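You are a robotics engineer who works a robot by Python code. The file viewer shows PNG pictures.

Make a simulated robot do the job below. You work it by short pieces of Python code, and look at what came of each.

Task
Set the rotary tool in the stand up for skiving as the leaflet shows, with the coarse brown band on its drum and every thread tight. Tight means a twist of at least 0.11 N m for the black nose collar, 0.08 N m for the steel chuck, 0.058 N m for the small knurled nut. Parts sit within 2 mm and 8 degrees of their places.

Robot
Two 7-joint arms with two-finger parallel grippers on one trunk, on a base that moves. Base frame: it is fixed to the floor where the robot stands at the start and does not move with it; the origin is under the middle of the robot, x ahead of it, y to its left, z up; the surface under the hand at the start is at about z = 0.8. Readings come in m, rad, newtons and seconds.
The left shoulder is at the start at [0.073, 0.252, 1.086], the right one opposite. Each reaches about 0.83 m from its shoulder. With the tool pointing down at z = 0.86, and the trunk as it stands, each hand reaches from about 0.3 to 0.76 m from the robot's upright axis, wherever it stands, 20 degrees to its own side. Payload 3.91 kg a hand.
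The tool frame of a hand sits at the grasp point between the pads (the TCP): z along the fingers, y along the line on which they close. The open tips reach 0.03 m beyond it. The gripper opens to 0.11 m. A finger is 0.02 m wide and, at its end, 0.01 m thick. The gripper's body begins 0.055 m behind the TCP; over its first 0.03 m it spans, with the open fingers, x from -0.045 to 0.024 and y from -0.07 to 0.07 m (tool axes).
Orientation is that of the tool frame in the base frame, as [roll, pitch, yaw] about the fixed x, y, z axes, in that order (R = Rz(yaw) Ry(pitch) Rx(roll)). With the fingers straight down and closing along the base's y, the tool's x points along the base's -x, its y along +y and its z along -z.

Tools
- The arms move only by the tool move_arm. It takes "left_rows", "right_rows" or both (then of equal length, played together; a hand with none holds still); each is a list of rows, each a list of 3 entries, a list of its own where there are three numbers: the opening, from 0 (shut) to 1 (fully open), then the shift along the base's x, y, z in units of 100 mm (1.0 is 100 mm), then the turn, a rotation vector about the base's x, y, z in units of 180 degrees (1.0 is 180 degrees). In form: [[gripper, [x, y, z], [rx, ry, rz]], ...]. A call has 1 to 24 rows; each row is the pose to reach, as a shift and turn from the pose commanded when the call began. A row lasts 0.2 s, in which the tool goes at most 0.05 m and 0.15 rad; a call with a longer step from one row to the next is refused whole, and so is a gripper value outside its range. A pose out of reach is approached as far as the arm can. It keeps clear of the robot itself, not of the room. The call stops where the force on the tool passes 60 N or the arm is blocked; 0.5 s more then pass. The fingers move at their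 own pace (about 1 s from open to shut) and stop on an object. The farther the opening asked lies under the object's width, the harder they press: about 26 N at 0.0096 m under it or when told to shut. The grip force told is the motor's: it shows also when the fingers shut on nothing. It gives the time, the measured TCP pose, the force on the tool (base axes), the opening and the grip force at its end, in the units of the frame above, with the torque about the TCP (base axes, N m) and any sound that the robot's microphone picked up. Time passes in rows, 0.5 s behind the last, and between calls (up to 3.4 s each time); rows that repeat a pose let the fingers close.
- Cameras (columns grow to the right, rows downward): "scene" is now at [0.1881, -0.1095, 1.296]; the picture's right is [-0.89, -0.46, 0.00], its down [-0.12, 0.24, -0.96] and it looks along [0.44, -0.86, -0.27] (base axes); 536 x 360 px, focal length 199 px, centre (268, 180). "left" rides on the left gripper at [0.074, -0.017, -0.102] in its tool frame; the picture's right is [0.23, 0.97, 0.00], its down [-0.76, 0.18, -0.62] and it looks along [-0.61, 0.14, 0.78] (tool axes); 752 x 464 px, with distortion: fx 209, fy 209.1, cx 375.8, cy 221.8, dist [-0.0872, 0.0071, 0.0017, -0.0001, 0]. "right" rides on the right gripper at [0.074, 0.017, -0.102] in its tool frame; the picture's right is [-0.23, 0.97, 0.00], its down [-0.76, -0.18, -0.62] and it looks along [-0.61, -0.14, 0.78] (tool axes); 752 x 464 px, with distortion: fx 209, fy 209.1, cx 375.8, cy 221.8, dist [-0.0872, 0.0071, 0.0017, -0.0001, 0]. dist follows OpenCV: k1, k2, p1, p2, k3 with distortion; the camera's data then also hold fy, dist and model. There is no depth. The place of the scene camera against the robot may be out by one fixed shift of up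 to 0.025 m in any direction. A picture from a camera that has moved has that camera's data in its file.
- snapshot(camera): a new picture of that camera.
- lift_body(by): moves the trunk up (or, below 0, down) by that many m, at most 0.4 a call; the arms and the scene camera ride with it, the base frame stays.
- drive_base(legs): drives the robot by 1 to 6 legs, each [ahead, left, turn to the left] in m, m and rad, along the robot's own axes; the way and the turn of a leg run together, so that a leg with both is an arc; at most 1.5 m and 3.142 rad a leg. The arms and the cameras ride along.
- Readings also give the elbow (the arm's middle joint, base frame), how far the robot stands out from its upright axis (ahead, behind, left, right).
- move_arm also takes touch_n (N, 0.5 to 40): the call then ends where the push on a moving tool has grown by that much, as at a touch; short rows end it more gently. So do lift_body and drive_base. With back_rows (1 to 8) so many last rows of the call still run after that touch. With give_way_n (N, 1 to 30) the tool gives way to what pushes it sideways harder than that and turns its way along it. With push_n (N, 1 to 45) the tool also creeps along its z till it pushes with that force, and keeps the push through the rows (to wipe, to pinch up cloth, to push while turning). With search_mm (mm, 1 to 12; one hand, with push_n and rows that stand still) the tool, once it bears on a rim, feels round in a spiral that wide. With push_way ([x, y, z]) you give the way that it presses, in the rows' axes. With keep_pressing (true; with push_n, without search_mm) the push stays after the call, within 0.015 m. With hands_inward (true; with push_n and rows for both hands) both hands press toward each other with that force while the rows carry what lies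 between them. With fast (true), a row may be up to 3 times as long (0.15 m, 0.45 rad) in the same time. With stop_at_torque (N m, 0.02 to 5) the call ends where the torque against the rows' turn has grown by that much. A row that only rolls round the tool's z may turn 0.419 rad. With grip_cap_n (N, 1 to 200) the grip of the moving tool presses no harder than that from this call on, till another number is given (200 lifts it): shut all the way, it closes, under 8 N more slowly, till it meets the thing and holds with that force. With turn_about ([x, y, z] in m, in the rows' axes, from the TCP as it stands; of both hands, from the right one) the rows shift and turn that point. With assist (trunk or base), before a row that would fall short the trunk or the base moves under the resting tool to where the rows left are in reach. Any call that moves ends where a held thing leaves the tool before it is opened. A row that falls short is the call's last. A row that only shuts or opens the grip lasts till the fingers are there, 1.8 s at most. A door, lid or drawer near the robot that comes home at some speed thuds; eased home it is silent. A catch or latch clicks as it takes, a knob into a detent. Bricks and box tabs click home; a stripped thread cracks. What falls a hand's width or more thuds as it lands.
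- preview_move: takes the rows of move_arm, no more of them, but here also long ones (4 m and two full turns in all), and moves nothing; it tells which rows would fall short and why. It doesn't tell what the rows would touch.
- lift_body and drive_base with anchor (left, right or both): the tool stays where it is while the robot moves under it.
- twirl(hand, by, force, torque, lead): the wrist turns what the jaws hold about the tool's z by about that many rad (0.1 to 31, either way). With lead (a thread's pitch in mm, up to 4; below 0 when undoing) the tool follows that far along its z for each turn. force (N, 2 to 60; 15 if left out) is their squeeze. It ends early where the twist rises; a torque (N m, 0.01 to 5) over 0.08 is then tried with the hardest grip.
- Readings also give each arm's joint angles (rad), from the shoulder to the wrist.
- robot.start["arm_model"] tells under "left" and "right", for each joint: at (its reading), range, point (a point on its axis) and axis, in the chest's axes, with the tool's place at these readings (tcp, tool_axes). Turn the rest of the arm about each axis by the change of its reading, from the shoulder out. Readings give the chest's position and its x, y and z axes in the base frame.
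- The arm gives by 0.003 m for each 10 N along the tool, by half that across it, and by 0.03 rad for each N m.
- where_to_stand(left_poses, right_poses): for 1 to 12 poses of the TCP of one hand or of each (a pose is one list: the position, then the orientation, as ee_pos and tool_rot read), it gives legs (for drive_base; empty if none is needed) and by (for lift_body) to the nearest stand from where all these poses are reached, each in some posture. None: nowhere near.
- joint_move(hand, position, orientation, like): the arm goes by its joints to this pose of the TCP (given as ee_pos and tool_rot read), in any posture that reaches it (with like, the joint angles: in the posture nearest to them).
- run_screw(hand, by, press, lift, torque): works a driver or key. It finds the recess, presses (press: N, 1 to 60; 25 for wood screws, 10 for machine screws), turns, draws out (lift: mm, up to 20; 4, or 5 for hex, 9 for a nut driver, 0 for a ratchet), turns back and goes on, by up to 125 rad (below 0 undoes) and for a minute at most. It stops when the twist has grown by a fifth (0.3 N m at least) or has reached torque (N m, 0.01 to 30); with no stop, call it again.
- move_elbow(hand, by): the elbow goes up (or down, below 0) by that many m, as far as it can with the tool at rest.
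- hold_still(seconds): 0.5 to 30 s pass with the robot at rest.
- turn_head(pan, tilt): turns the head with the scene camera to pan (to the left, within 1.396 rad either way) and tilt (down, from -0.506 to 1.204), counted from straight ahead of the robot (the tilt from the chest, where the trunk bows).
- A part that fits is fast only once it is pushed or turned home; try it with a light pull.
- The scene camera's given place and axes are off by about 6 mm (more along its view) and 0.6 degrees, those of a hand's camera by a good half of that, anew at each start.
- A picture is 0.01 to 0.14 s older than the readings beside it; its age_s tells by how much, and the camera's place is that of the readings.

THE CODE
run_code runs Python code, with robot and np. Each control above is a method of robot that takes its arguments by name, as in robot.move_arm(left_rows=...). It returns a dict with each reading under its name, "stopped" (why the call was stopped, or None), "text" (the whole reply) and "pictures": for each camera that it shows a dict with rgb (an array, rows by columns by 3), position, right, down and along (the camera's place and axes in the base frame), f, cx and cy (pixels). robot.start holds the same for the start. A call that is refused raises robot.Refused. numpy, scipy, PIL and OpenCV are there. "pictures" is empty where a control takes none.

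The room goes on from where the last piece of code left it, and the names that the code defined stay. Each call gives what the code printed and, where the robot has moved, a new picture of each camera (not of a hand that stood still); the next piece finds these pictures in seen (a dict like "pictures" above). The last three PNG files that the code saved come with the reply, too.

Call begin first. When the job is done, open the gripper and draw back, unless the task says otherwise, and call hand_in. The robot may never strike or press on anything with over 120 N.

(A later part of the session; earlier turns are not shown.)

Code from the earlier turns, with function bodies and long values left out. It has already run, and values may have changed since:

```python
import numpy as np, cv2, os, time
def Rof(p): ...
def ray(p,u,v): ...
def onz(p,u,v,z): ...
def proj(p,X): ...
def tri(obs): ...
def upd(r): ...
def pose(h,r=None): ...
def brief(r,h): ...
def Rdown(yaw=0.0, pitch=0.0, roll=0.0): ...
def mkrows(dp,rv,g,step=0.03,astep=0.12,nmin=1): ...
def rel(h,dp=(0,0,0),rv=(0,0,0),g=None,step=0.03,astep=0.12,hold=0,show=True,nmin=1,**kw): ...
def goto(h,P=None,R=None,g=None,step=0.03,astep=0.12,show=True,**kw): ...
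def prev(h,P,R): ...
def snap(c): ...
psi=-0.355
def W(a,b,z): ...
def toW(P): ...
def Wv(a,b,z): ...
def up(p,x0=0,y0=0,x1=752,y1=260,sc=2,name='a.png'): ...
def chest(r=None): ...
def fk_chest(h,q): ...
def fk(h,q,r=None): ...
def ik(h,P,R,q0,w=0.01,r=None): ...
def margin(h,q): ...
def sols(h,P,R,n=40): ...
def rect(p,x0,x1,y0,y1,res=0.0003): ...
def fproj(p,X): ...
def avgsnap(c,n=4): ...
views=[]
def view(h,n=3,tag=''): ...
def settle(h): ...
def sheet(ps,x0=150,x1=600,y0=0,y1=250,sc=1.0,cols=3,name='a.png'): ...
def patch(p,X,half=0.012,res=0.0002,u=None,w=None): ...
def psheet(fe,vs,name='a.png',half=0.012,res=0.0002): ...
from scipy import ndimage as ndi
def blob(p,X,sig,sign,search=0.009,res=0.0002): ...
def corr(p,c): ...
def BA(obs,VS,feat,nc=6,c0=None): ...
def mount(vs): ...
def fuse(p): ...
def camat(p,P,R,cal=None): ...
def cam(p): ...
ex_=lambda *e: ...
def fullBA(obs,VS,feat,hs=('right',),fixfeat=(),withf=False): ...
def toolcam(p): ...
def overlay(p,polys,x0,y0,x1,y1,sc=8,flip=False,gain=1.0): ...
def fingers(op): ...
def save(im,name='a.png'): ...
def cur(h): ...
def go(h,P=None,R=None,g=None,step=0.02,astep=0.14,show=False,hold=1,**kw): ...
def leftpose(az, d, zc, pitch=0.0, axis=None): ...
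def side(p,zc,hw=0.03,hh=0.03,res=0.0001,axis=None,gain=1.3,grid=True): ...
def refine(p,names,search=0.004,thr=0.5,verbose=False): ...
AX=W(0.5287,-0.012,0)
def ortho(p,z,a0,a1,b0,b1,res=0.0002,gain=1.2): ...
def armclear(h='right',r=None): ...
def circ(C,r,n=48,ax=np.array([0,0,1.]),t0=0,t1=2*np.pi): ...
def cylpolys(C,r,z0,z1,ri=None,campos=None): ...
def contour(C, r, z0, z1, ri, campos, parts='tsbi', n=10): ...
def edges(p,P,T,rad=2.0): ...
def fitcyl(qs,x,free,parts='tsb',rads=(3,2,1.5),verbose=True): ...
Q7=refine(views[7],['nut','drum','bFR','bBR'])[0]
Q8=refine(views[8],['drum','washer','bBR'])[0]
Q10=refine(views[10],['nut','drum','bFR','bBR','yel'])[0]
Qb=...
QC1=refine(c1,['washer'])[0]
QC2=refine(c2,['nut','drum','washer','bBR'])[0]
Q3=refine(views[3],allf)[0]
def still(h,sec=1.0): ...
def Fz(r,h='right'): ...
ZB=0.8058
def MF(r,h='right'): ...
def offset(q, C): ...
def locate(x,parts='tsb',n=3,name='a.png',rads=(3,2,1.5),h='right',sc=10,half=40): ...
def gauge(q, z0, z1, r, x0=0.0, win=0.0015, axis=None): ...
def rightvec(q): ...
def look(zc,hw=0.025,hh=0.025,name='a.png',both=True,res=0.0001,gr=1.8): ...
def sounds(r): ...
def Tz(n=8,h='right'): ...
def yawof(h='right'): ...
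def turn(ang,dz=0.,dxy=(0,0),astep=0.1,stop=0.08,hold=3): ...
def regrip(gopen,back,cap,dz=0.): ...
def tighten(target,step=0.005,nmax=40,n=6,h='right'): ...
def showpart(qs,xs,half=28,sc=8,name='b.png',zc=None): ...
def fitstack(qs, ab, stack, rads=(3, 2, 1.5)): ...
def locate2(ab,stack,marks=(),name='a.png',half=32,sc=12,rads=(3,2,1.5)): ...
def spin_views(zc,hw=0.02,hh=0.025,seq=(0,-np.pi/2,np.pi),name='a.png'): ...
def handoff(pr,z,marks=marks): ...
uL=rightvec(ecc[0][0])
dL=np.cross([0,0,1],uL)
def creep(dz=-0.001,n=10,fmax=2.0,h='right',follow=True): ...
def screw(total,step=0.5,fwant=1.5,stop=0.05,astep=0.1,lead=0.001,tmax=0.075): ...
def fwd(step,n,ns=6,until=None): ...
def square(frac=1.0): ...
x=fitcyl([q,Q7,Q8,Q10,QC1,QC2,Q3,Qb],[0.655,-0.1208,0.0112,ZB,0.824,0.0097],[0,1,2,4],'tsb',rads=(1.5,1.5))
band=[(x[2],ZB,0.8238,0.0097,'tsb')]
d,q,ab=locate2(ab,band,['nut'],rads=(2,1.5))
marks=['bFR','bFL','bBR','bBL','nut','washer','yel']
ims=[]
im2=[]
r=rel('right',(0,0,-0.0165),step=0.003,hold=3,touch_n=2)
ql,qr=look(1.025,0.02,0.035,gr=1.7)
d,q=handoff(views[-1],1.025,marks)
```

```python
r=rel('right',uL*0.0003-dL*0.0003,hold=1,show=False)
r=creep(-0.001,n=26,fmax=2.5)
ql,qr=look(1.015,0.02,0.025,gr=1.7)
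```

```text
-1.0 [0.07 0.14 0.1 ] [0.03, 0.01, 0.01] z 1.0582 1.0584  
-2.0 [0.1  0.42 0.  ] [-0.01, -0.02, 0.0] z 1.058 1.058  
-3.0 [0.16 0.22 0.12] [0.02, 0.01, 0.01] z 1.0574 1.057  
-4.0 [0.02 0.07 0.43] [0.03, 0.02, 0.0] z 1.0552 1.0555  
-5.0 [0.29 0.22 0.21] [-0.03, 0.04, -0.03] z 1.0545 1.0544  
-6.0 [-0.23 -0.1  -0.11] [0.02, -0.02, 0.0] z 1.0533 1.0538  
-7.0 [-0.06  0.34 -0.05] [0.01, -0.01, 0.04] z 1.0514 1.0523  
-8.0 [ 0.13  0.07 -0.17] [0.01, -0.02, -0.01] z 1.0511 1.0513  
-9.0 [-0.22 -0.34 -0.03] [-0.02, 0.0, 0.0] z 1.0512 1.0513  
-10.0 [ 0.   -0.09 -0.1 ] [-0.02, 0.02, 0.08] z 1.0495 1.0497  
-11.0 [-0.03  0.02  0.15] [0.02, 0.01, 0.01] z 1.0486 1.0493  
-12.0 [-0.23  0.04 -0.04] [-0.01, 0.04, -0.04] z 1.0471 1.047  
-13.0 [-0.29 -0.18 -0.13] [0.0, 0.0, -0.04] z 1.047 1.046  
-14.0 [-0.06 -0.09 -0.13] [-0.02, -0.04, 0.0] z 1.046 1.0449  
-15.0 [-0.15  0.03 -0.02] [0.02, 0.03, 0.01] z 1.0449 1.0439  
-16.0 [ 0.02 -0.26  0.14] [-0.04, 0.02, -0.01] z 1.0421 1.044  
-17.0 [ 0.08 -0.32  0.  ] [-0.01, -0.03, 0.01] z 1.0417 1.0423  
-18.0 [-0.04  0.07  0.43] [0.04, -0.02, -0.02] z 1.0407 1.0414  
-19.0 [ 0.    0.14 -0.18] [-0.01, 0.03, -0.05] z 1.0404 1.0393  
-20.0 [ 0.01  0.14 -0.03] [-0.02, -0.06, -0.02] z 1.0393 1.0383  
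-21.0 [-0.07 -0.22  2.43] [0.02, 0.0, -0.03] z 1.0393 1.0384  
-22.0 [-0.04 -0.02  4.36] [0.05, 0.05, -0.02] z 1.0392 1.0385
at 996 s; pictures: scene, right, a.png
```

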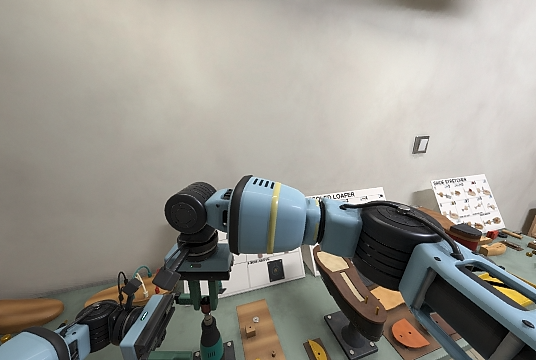

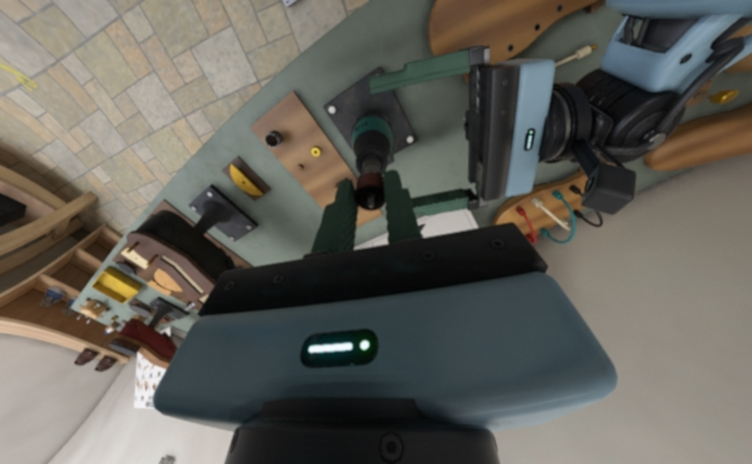

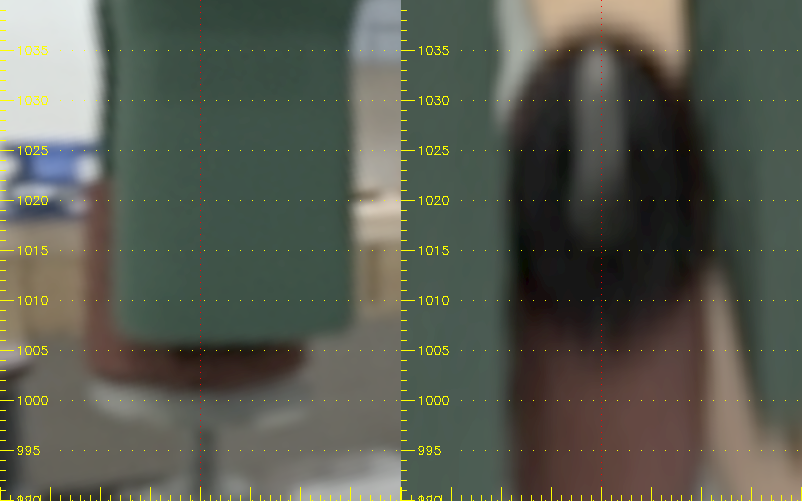

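```python
for i in range(4):
    r=rel('right',(0,0,0.0007),hold=4,show=False);print(MF(r),sounds(r))
    if MF(r)[2]<1.5: break
r=rel('right',g=0.33,hold=3,show=False);print(MF(r),sounds(r))
r=rel('right',(0,0,0.06),step=0.01)
ql,qr=look(1.015,0.02,0.025,gr=1.4,name='b.png')
washer=[(0.0084,ZB+0.0005,0.808,0.0022,'tb')]
r=go('right',W(0.60,-0.132,1.10),Rdown(psi+2.2),g=0.23)
r=go('right',W(0.6264,-0.132,0.90),Rdown(psi+2.2),step=0.025)
r=go('right',W(0.6264,-0.132,0.868),Rdown(psi+2.2),show=True,step=0.01,touch_n=3);armclear()
d,q,ab=locate2([0.6264,-0.1319],washer,['washer','nut'])
```

```text
[0.57 0.05 2.72] []
[0.12 0.   0.26] []
[ 0.31 -0.08 -0.09] []
right t 1001.3 pos [0.4253, -0.3665, 1.0987] rot [3.139, -0.002, 2.489] F [0.3, -0.7, -0.1] T [0.02, -0.02, -0.01] open 0.0358 gf 0.1 stopped None ["right joints allow a turn about the tool's z of: [1.571, -4.363]"]
right t 1009.9 pos [0.4777, -0.513, 0.8682] rot [-3.141, 0.0, -1.292] F [-0.4, 0.2, 0.1] T [-0.01, -0.02, -0.01] open 0.0253 gf 0.0 stopped None ["right joints allow a turn about the tool's z of: [4.538, -1.396]"]
q [1.763, 0.23, -1.538, 0.904, 1.417, -1.433, -1.524] elbow [ 0.3726 -0.2989  1.1052] forearm axis to shoe axis 0.186
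part [ 0.627 -0.132] res 0.23 TCP [ 0.6267 -0.1301  0.8686] tilt [ 0.0002 -0.0005] offset mm (bench) [ 0.35 -1.91  0.  ]
at 1010 s; pictures: scene, right, b.png, a.png
```

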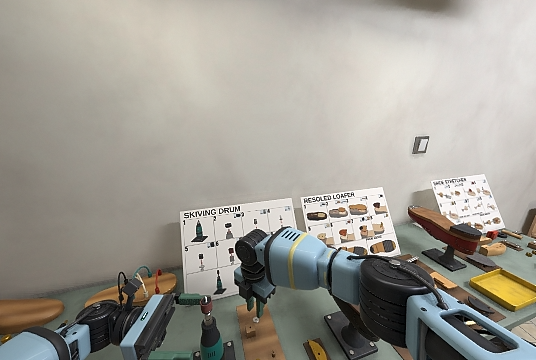

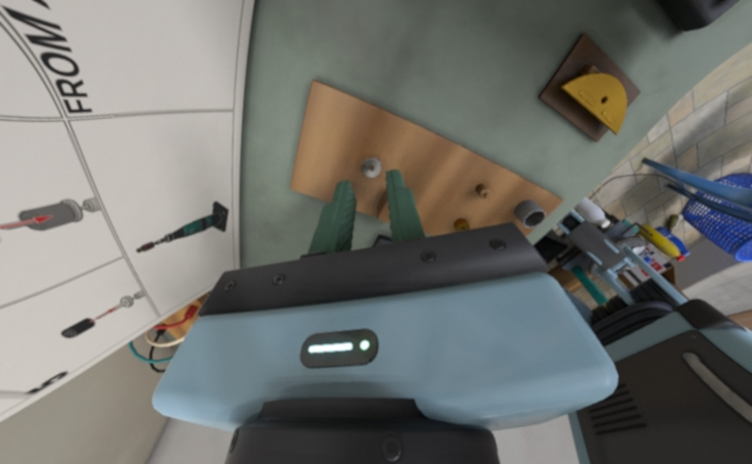

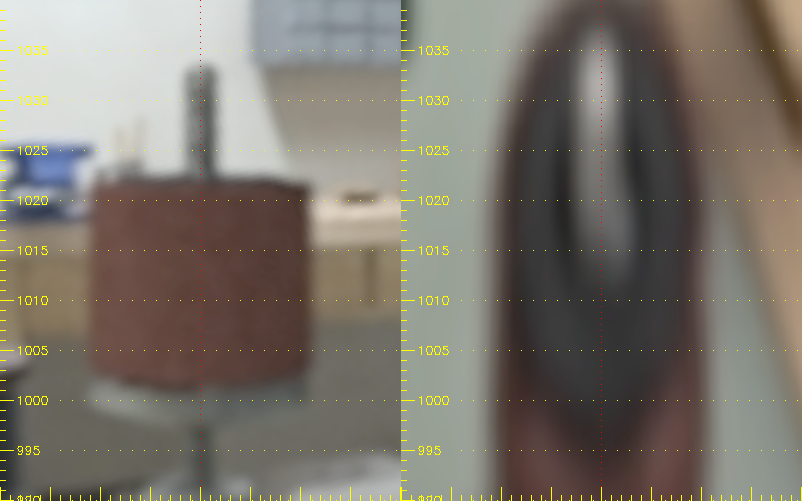

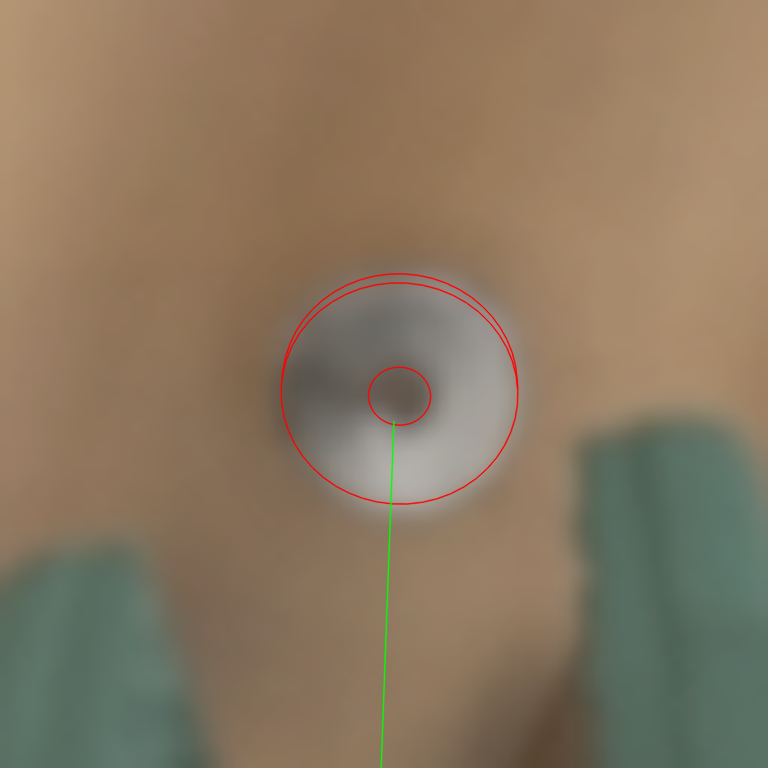

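```python
washer=[(0.0089,ZB+0.0005,0.808,0.0022,'tb')]
r=rel('right',d*0.9+[0,0,0.840-q['Pf'][2]],step=0.004,hold=3,touch_n=2.5)
d,q,ab=locate2(ab,washer,['washer'])
```

```text
right t 1012.3 pos [0.4775, -0.514, 0.8403] rot [-3.141, 0.0, -1.292] F [0.5, 0.6, 0.3] T [0.04, 0.01, -0.01] open 0.0253 gf 0.1 stopped None ["right joints allow a turn about the tool's z of: [4.538, -1.396]"]
part [ 0.6258 -0.1319] res 0.54 TCP [ 0.6265 -0.1318  0.8399] tilt [ 0.0007 -0.001 ] offset mm (bench) [-0.72 -0.16  0.  ]
at 1012 s; pictures: scene, right, a.png
```

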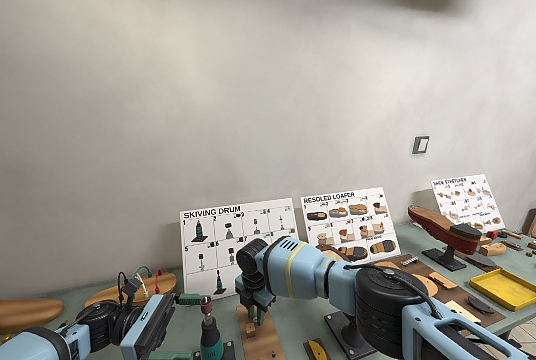

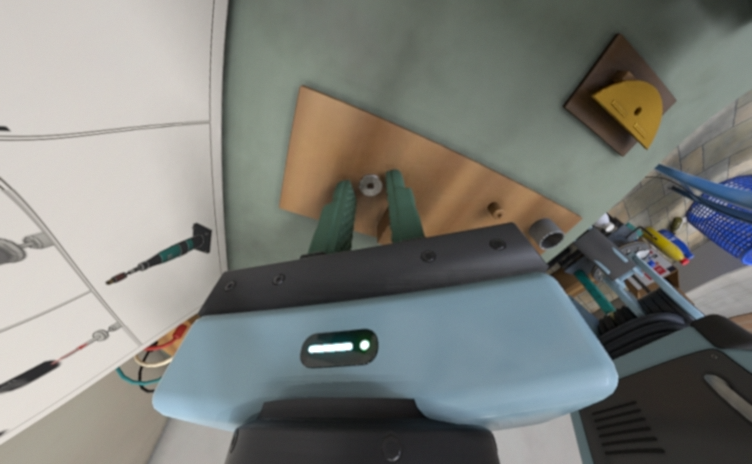

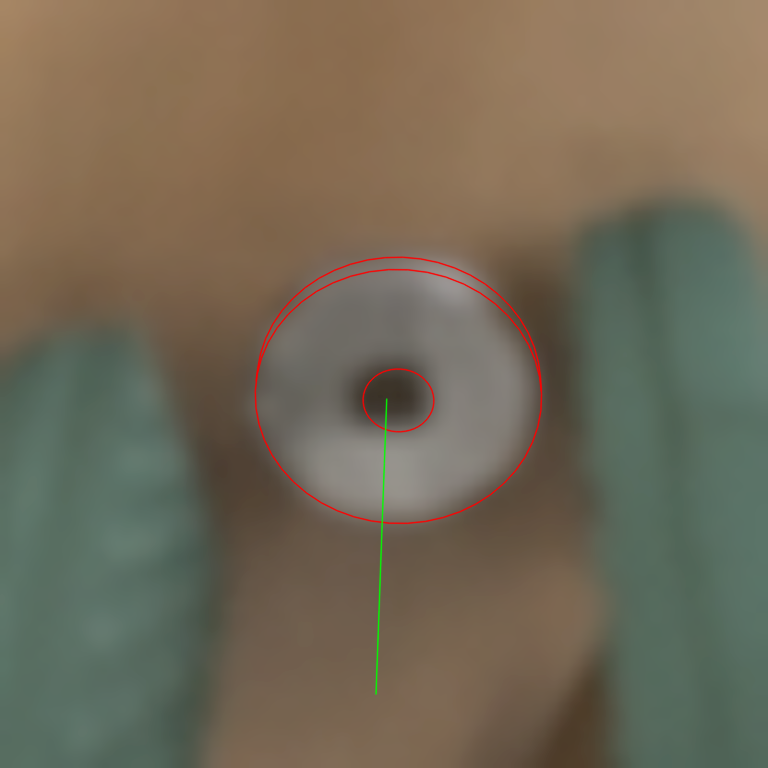

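```python
r=creep(-0.0006,n=12,fmax=1.2,follow=False)
r=rel('right',g=0.0,hold=8,grip_cap_n=10);print(MF(r),sounds(r))
p0=view('right')
r=rel('right',(0,0,0.005),step=0.001,hold=2)
p1=view('right')
wp=[circ([0,0,0.028],0.0089),circ([0,0,0.028],0.0022)]
save(np.hstack([overlay(toolcam(p),wp,345,160,400,215,10,gain=1.4) for p in(p0,p1)]))
```

```text
-0.6 [-0.23  0.02 -0.11] [-0.02, 0.03, 0.01] z 0.8405 0.8398  
-1.2 [-0.02  0.19 -0.08] [0.01, 0.01, -0.03] z 0.8389 0.8392  
-1.8 [ 0.16  0.16 -0.12] [0.01, -0.01, -0.03] z 0.839 0.8392  
-2.4 [-0.11 -0.16  0.2 ] [0.01, 0.01, 0.02] z 0.838 0.838  
-3.0 [-0.36  0.24  0.15] [-0.01, -0.03, -0.03] z 0.8381 0.838  
-3.6 [-0.13 -0.33 -0.51] [0.0, 0.0, 0.02] z 0.8355 0.8367  
-4.2 [ 0.2  -0.05  0.7 ] [0.02, -0.02, -0.01] z 0.8357 0.8355  
-4.8 [ 0.55 -0.18  0.79] [0.02, -0.05, -0.01] z 0.8357 0.835  
-5.4 [ 0.01 -0.54  2.58] [0.0, -0.01, 0.01] z 0.8357 0.8356  
right t 1024.8 pos [0.4772, -0.5135, 0.8363] rot [-3.134, 0.002, -1.292] F [-0.5, -0.2, 2.0] T [0.0, 0.01, -0.05] open 0.0166 gf 9.9 stopped None ["right joints allow a turn about the tool's z of: [4.538, -1.396]"]
[-0.53 -0.2   2.56] []
right t 1026.3 pos [0.4767, -0.5139, 0.8402] rot [-3.134, 0.0, -1.292] F [-0.6, 0.6, 0.3] T [-0.01, -0.03, 0.0] open 0.0166 gf 10.2 stopped None ["right joints allow a turn about the tool's z of: [4.538, -1.396]"]
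at 1026 s; pictures: scene, right, left, a.png
```

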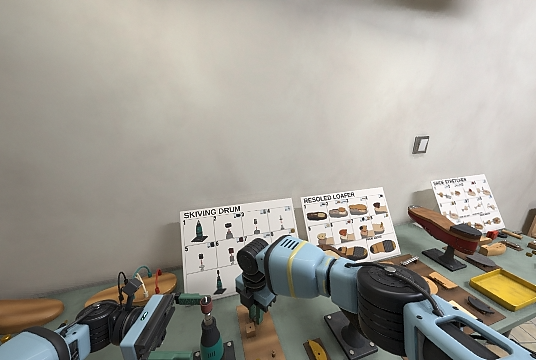

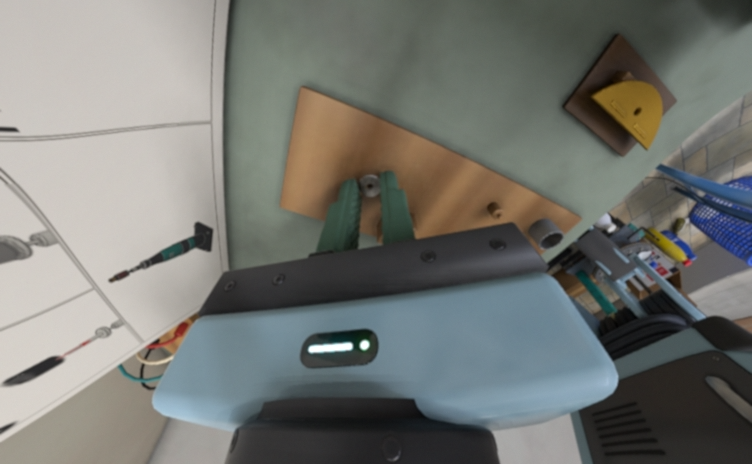

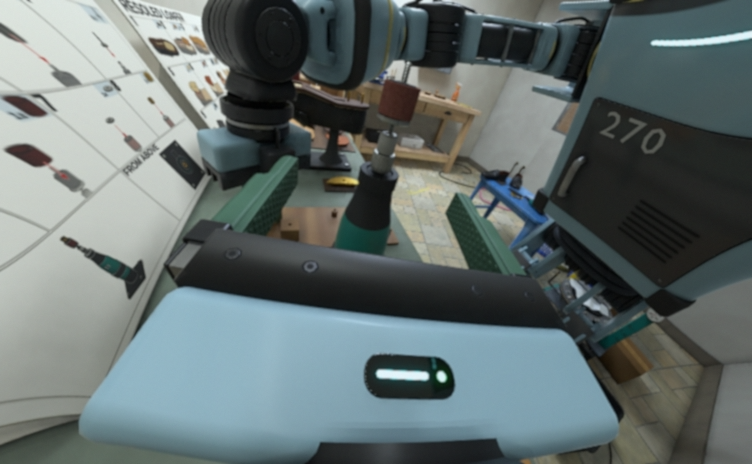

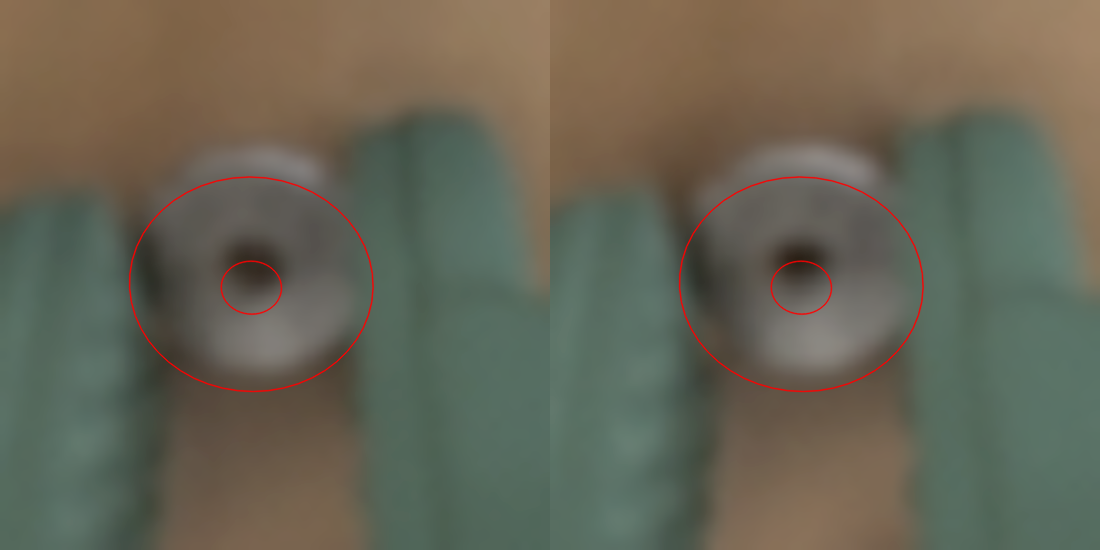

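```python
r=rel('right',(0,0,0.03),step=0.005,hold=1)
p2_=view('right')
r=go('right',W(0.62,-0.132,0.97),None,step=0.012)
r=go('right',W(0.60,-0.13,1.09),None,step=0.012,show=True)
r=go('right',AX+[0,0,1.085],Rdown(psi+2.84),step=0.01,astep=0.1)
r=go('right',AX+[0,0,1.070],Rdown(psi+2.84),show=True,step=0.005)
marks=['bFR','bFL','bBR','bBL','nut','yel']
ims=[];im2=[];wv=[]
for dy in (0,-np.pi/2):
    if dy: r=rel('right',rv=(0,0,dy),astep=0.15,hold=3,show=False)
    ql=cam(view('left',4));pr=view('right',4)
    print('top',gauge(ql,1.024,1.03,0.002,0,0.001));d,q=handoff(pr,1.04,marks);wv.append((ql,q))
    ims.append(side(q,1.03,0.02,0.03,0.0001,gain=1.6));im2.append(side(ql,1.036,0.02,0.02,0.0001,gain=1.4))
save(np.hstack(ims),'b.png');save(np.hstack(im2))
```

```text
right t 1028.1 pos [0.4766, -0.5157, 0.868] rot [-3.134, 0.002, -1.292] F [-0.3, 0.2, 0.0] T [0.03, 0.01, 0.02] open 0.0166 gf 10.0 stopped None ["right joints allow a turn about the tool's z of: [4.538, -1.396]"]
right t 1033.1 pos [0.4519, -0.505, 1.0899] rot [-3.134, 0.0, -1.292] F [0.1, 0.4, 0.4] T [-0.01, 0.03, 0.01] open 0.0166 gf 9.6 stopped None ["right joints allow a turn about the tool's z of: [4.363, -1.571]"]
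right t 1037.3 pos [0.4275, -0.3691, 1.0696] rot [-3.141, 0.008, -0.659] F [0.4, 0.0, -0.1] T [0.0, -0.02, -0.01] open 0.0166 gf 10.0 stopped None ["right joints allow a turn about the tool's z of: [4.712, -1.222]"]
top [  0.18   3.05 172.4  164.95]
yaw 2.84 5 TCP [ 0.5286 -0.0126  1.0688] to axis mm [0.34 0.51 0.  ] along left-right -0.10 depth -0.61 tilt [-0.0056  0.0063]
top [  0.15   3.1  163.72 158.32]
yaw 1.27 5 TCP [ 0.5286 -0.0134  1.068 ] to axis mm [0.14 1.21 0.  ] along left-right 0.37 depth -1.16 tilt [-0.0002  0.0073]
at 1040 s; pictures: scene, right, b.png, a.png
```

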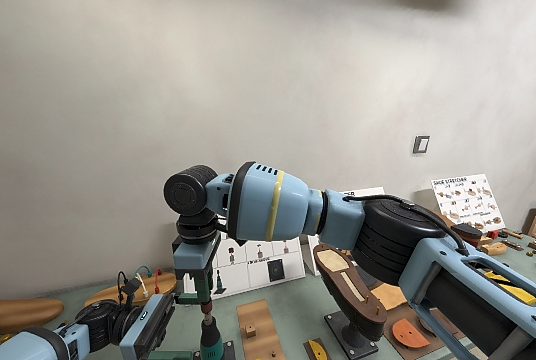

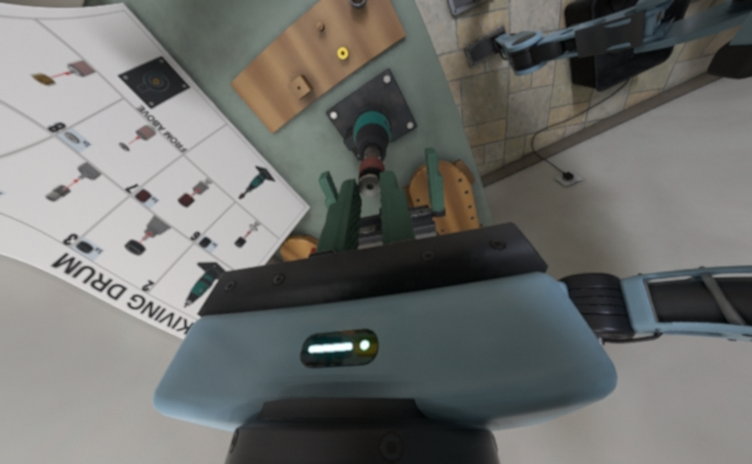

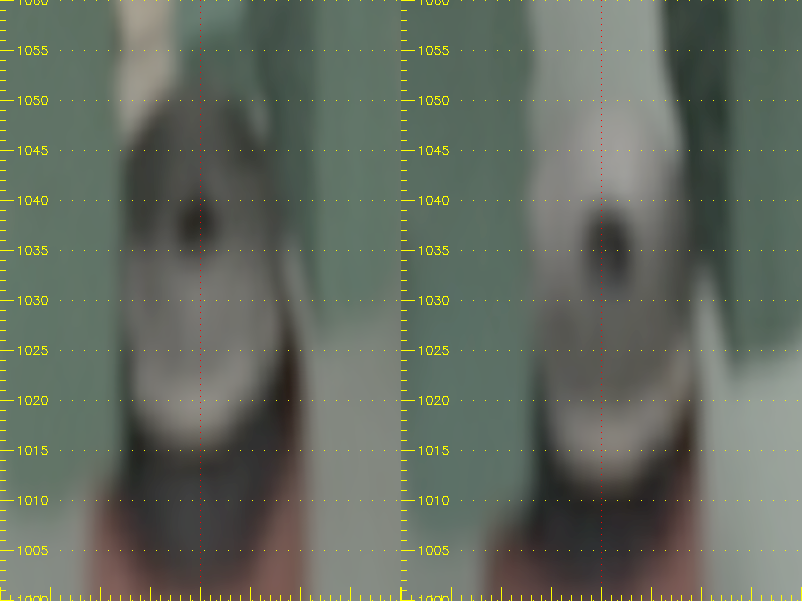

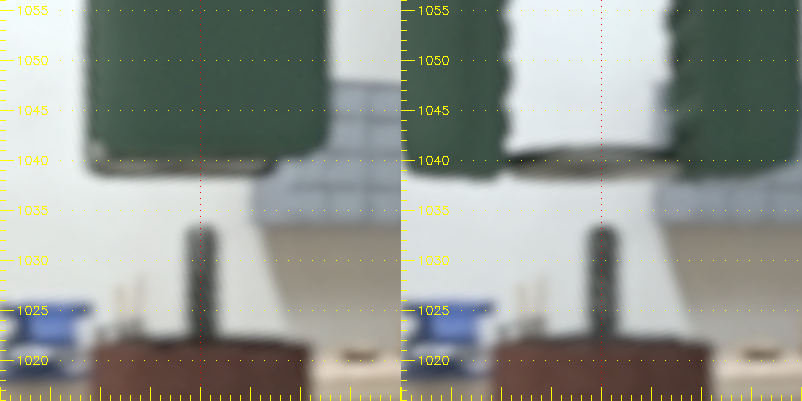

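```python
def relfit(q,zw0,zw1,ztips,rw=0.0089,rh=0.0022,tgt=None,name='a.png',parts='tb'):
    dz=(q['Pf'][2]-0.03)-ztips
    c0=toW(q['Pf']+q['Rf']@np.array([0.0012,0,0.029]))[:2]
    sw=[(rw,zw0+dz,zw1+dz,rh,parts)]
    sb=tgt or [(0.011,1.003+dz,1.0217+dz,0,'sb'),(0.011,1.003+dz,1.0217+dz,0,'n')]
    aw,e1=fitstack([q],c0,sw,(2,1.5,1.2)); ab_,e2=fitstack([q],toW(AX)[:2],sb,(2,1.5,1.2))
    uv,_=blob(q,W(aw[0],aw[1],(zw0+zw1)/2+dz),0.0015,-1,search=0.002); H=toW(onz(q,*uv,(zw0+zw1)/2+dz))[:2]
    pl=cylpolys(W(*aw,0),rw,zw0+dz,zw1+dz,rh,q['position'])+[(x,(0,255,0)) for x in cylpolys(W(*ab_,0),0.011,1.003+dz,1.0217+dz,0,q['position'])]
    im=overlay(q,pl,345,145,400,205,12,gain=1.5)
    for nm_,a_ in(('rim',aw),('hole',H)):
        dd=Wv(*(ab_-a_),0);print(nm_,'-> target mm',((ab_-a_)*1000).round(2),'uL %.2f dL %.2f'%(dd@uL*1000,dd@dL*1000))
    print('res',round(e1,2),round(e2,2),'target',ab_)
    return im
uL=rightvec(wv[1][0]);dL=np.cross([0,0,1],uL)
save(np.hstack([relfit(wv[0][1],1.0389,1.0407,1.0386),relfit(wv[1][1],1.0386,1.0404,1.0383)]))
save(side(wv[1][0],1.036,0.016,0.008,0.00003,gain=1.6),'b.png')
```

```text
rim -> target mm [-2.25  1.83] uL 2.80 dL -0.75
hole -> target mm [-1.83  1.23] uL 2.17 dL -0.38
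res 0.16 0.37 target [ 0.5279 -0.0118]
rim -> target mm [0.52 4.4 ] uL 1.32 dL -4.23
hole -> target mm [0.03 2.95] uL 1.18 dL -2.71
res 0.19 0.28 target [ 0.5284 -0.0109]
at 1040 s; pictures: a.png, b.png
```

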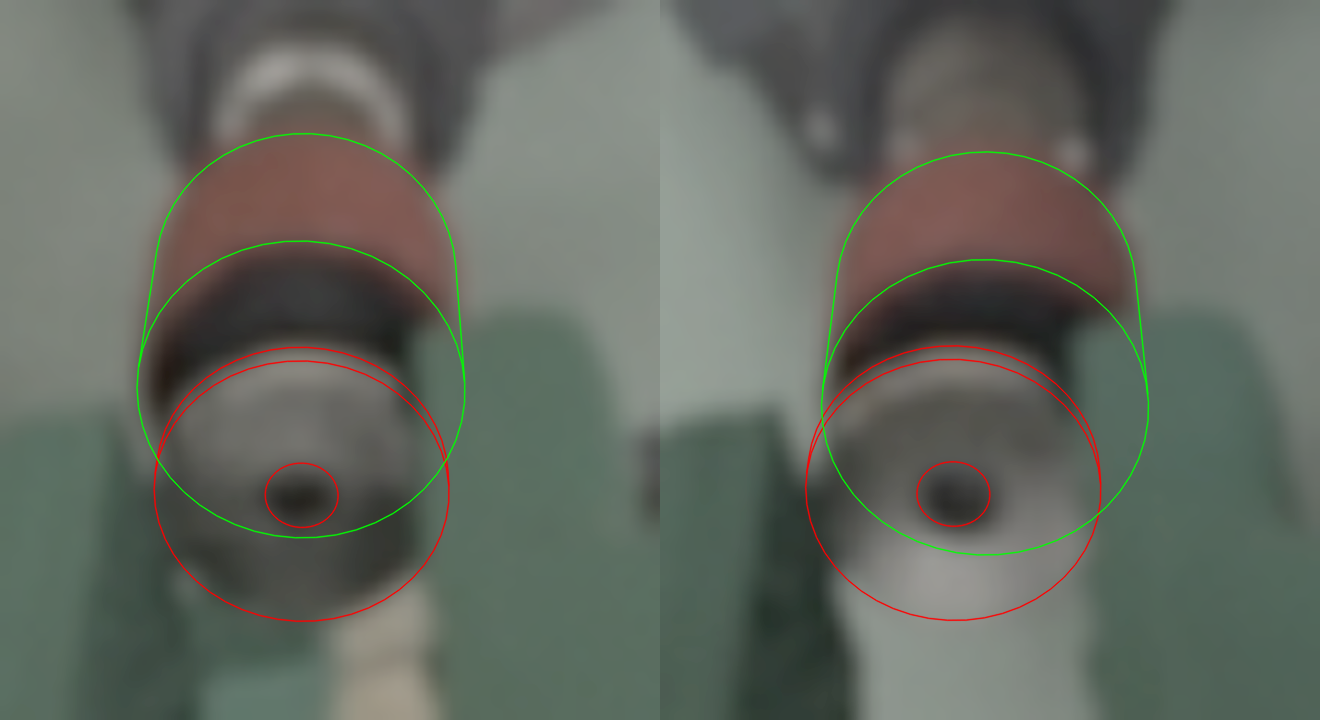

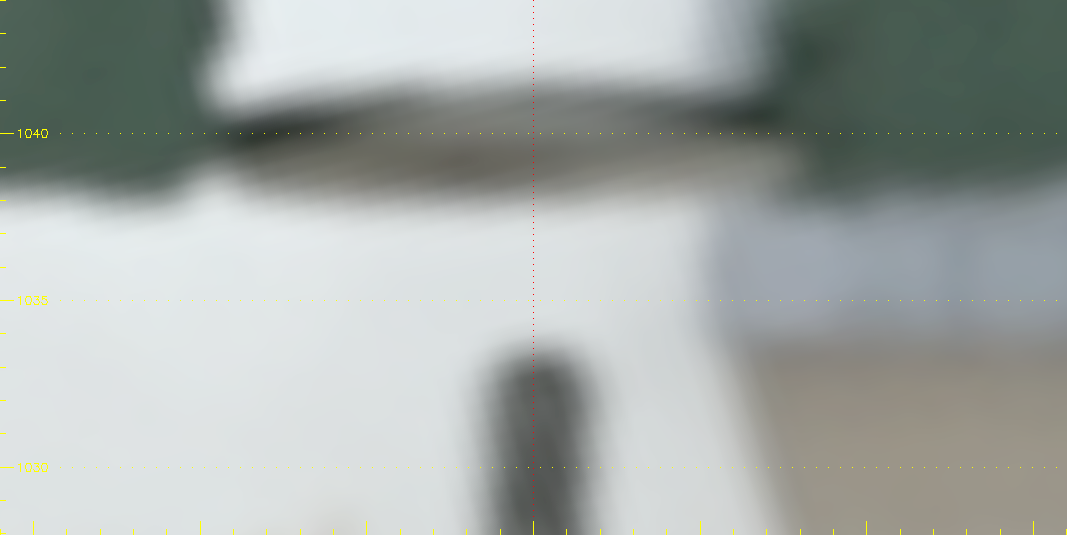

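```python
r=rel('left',(0,0,-0.011),step=0.005,hold=2,show=False)
r=rel('right',uL*0.0009-dL*0.0006,hold=2,show=False)
qa=cam(view('left',6));pa_=view('right',4)
r=rel('right',rv=(0,0,-1.69),astep=0.15,hold=3,show=False)
qb=cam(view('left',6));pb_=view('right',4)
for q_ in(qa,qb): print('top',gauge(q_,1.024,1.03,0.002,0,0.001))
handoff(pa_,1.04,marks);handoff(pb_,1.04,marks)
save(np.vstack([side(q_,1.036,0.016,0.007,0.00003,gain=1.6) for q_ in(qa,qb)]),'a.png')
```

```text
top [ -0.5    3.1  184.89 181.49]
top [ -0.45   3.   181.03 180.96]
yaw 1.27 4 TCP [ 0.5282 -0.0121  1.0688] to axis mm [ 0.56 -0.12  0.  ] along left-right -0.56 depth -0.12 tilt [-0.0008  0.0071]
yaw -0.42 5 TCP [ 0.5284 -0.0129  1.0676] to axis mm [0.22 0.92 0.  ] along left-right 0.17 depth -0.93 tilt [ 0.003  -0.0024]
at 1045 s; pictures: scene, right, left, a.png
```

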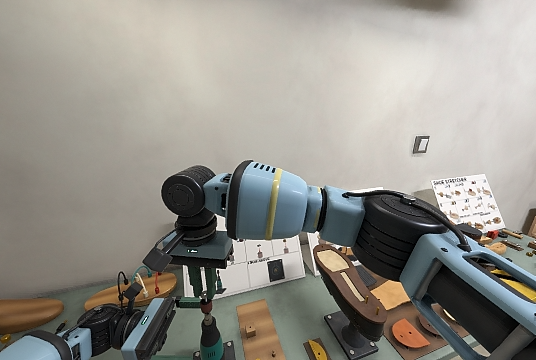

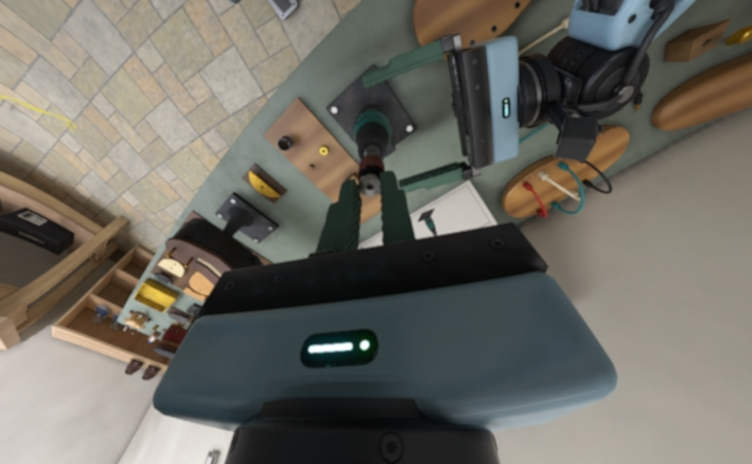

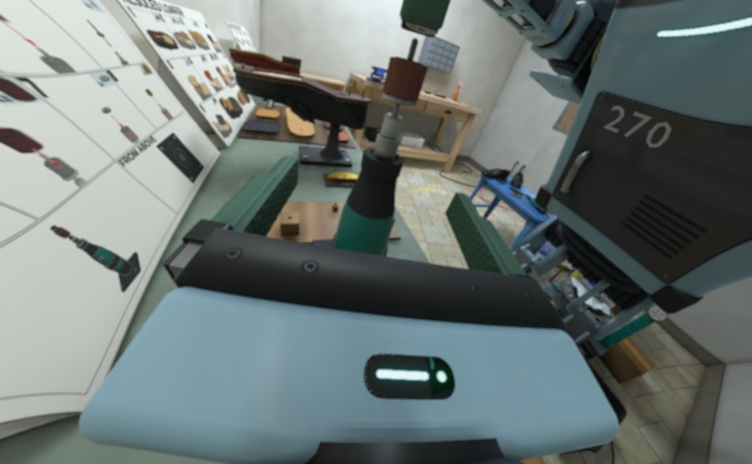

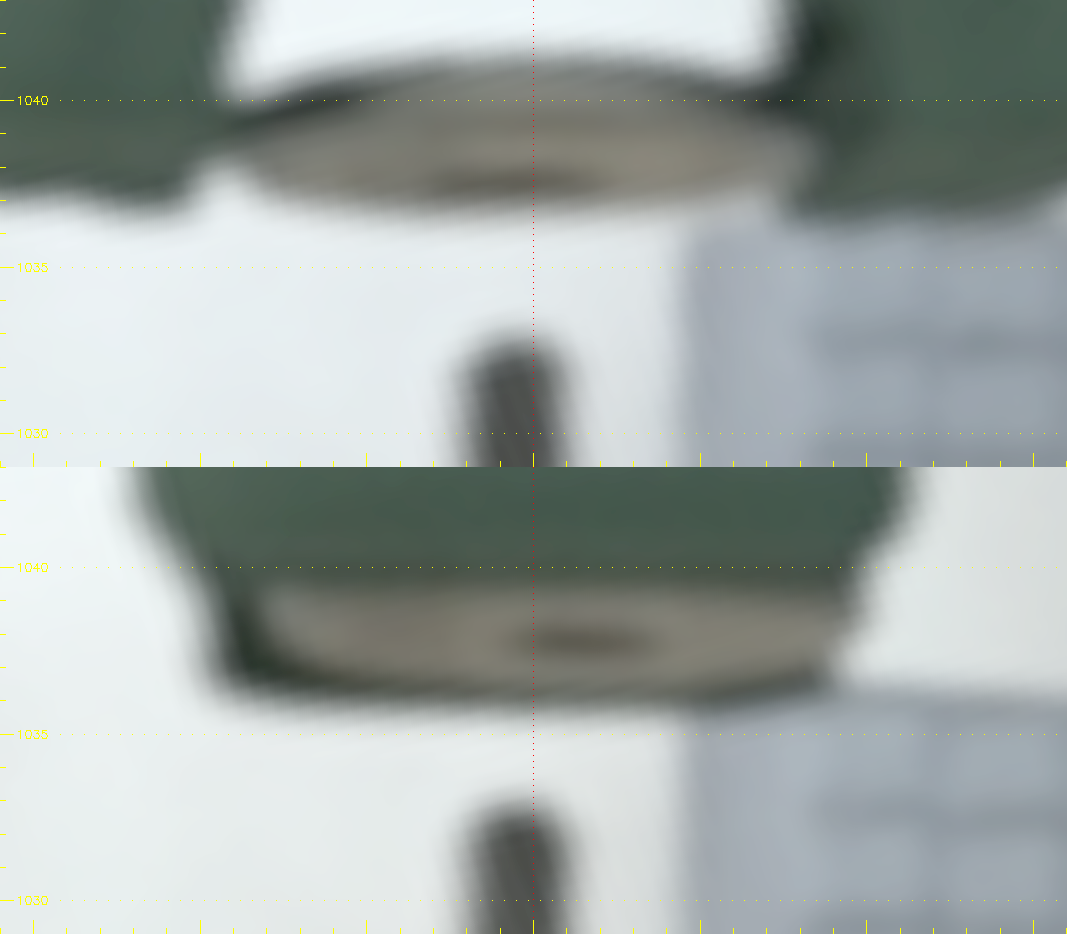

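```python
r=rel('right',-uL*0.0015,step=0.001,hold=3,show=False)
def washercheck():
    ql=cam(view('left',6));q=cam(view('right',6))
    print('left: tip',gauge(ql,1.024,1.03,0.002,0,0.001))
    print('right: band',gauge(q,0.995,1.003,0.011,0,0.002),'u.uL %.2f u.dL %.2f'%(rightvec(q)@uL,rightvec(q)@dL))
    handoff(views[-1],1.04,marks)
    save(side(ql,1.036,0.016,0.007,0.00003,gain=1.6),'a.png');save(side(q,1.02,0.016,0.032,0.00006,gain=1.7),'b.png')
    return ql,q
ql,q=washercheck()
```

```text
left: tip [ -0.48   3.05 185.17 180.82]
right: band [-0.25 22.   77.13 35.83] u.uL 0.26 u.dL 0.96
yaw -0.42 5 TCP [ 0.5297 -0.0142  1.0673] to axis mm [-1.05  2.24  0.  ] along left-right 1.87 depth -1.62 tilt [ 0.0022 -0.0024]
at 1046 s; pictures: scene, a.png, b.png
```

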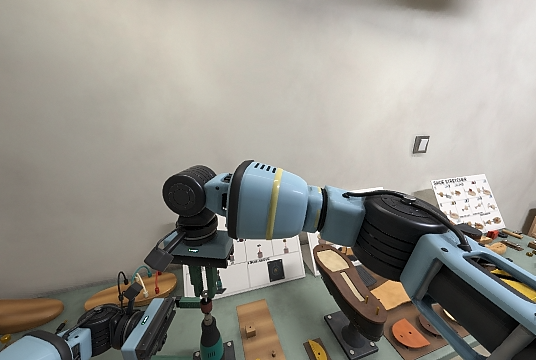

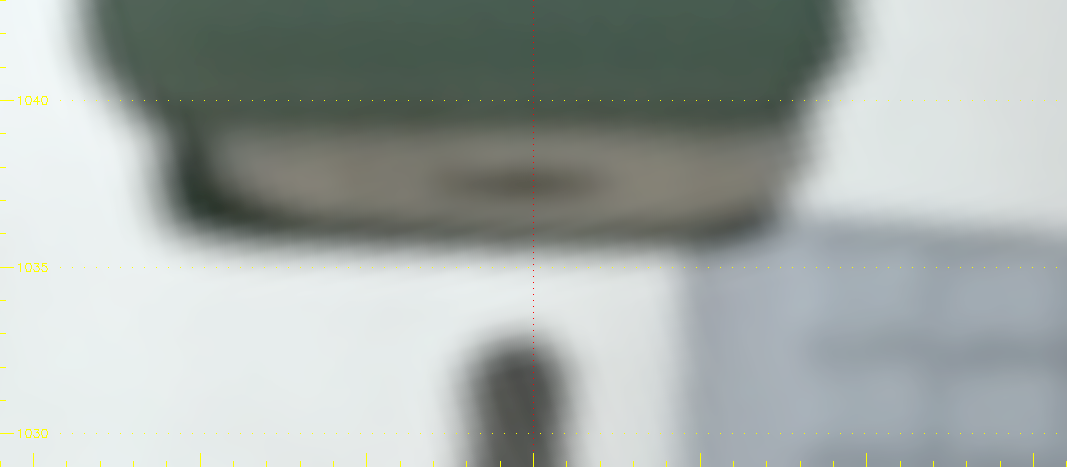

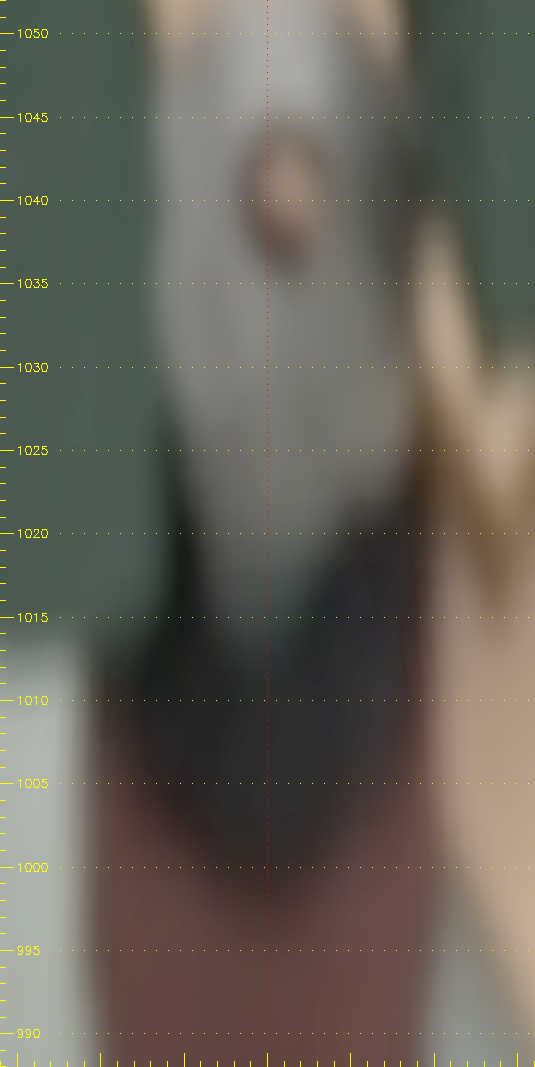

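```python
r=rel('right',-dL*0.0012+[0,0,-0.002],step=0.001,hold=3,show=False)
ql,q=washercheck()
```

```text
left: tip [ -0.48   3.05 191.28 183.36]
right: band [ 0.55 22.7  78.35 50.96] u.uL 0.28 u.dL 0.96
yaw -0.42 5 TCP [ 0.5304 -0.0118  1.0658] to axis mm [-1.79 -0.21  0.  ] along left-right 1.54 depth 0.92 tilt [ 0.002  -0.0017]
at 1048 s; pictures: scene, a.png, b.png
```

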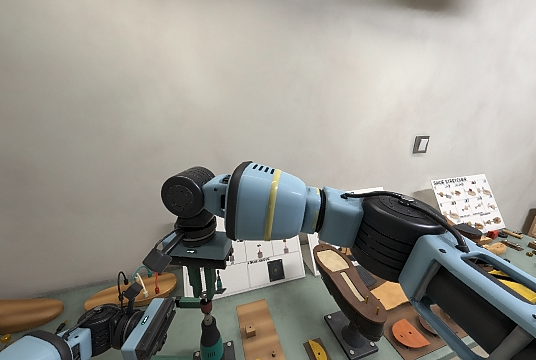

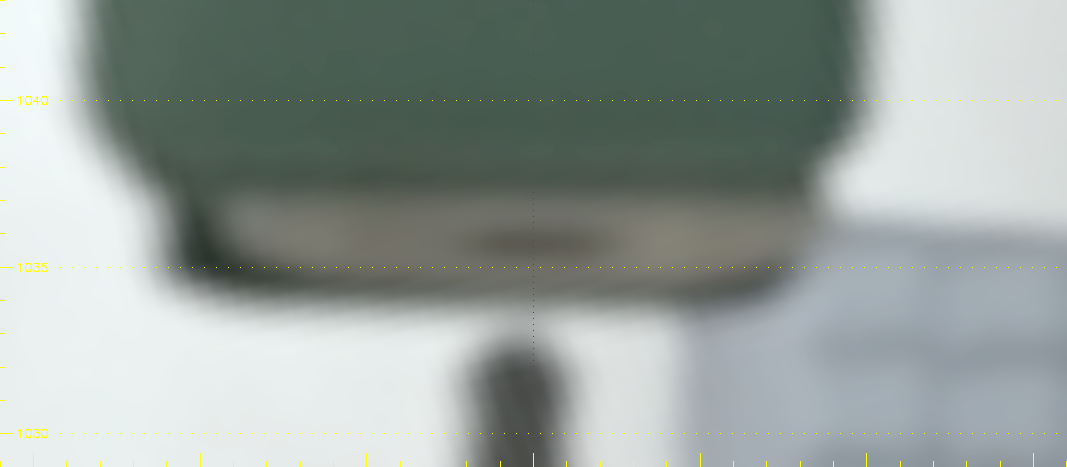

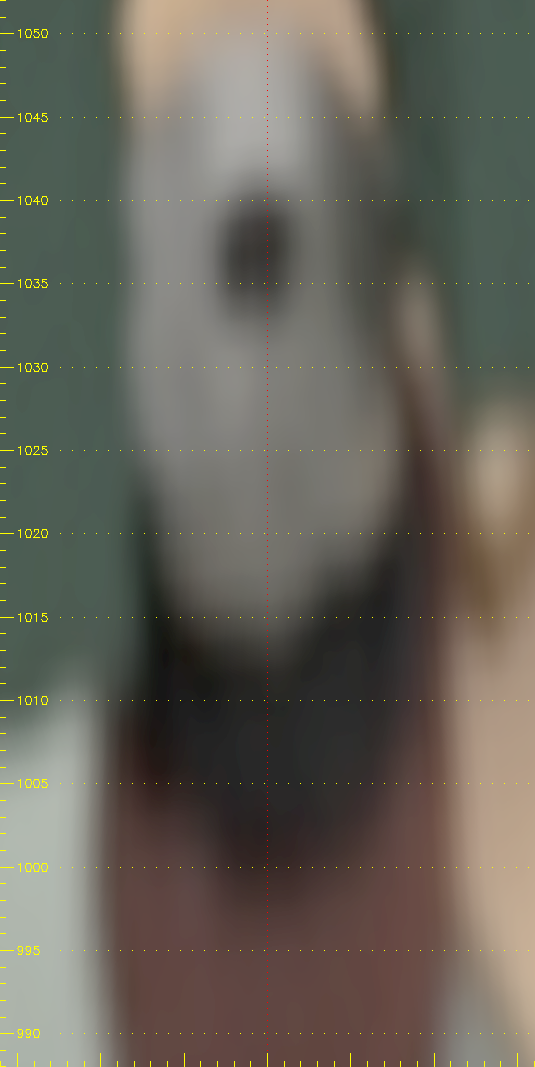

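```python
qt=toolcam(views[-1]);
def holepix(p):
    g=p['rgb'].astype(float).mean(2);sub=cv2.resize(g[176:196,360:380],None,fx=10,fy=10,interpolation=cv2.INTER_CUBIC)
    L_=ndi.gaussian_laplace(sub,18);L_[:60]=-9;L_[-60:]=-9;L_[:,:60]=-9;L_[:,-60:]=-9;j,i=np.unravel_index(L_.argmax(),L_.shape);return np.array([360+(i+.5)/10-.5,176+(j+.5)/10-.5])
hp=[holepix(v) for v in [p0,p1,p2_,wv[0][1],wv[1][1],pa_,views[-1]]];print(np.array(hp));HP=np.median(hp,0)
def lat_of_pixel(q,uv):
    o,r_=ray(q,*uv);u=rightvec(q);n=np.cross([0,0,1],u);t=((AX-o)@n)/(r_@n);return (o+t*r_-AX)@u*1000
def wmeasure():
    ql=cam(view('left',4));q=cam(view('right',4))
    gb=gauge(q,0.995,1.003,0.011,0,0.002);gc=gauge(q,0.950,0.958,0.0148,0,0.002);h=lat_of_pixel(q,HP)
    tip=gauge(ql,1.024,1.03,0.002,0,0.001)[0];fg=gauge(ql,1.042,1.046,0.0115,-0.002,0.002)
    print('right: band %.2f collar %.2f (%.1f) hole %.2f -> need %.2f'%(gb[0],gc[0],gc[1],h,gb[0]-h),'| left: tip %.2f finger %.2f (%.1f)'%(tip,fg[0],fg[1]))
    return gb[0]-h,tip-fg[0],ql,q
a1,b1_,ql,q=wmeasure()
r=rel('right',dL*0.0006-uL*0.0003,hold=3,show=False)
a1,b1_,ql,q=wmeasure()
save(side(ql,1.036,0.016,0.007,0.00003,gain=1.6),'a.png')
```

```text
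[[370.05 186.25]
 [369.65 185.75]
 [370.55 188.85]
 [369.25 185.95]
 [369.35 186.85]
 [369.55 186.95]
 [369.85 186.75]]
right: band 0.53 collar 0.37 (29.6) hole -0.66 -> need 1.19 | left: tip -0.48 finger -1.72 (23.6)
right: band 0.45 collar 0.20 (29.6) hole 0.08 -> need 0.37 | left: tip -0.48 finger -1.85 (23.5)
at 1048 s; pictures: scene, a.png
```

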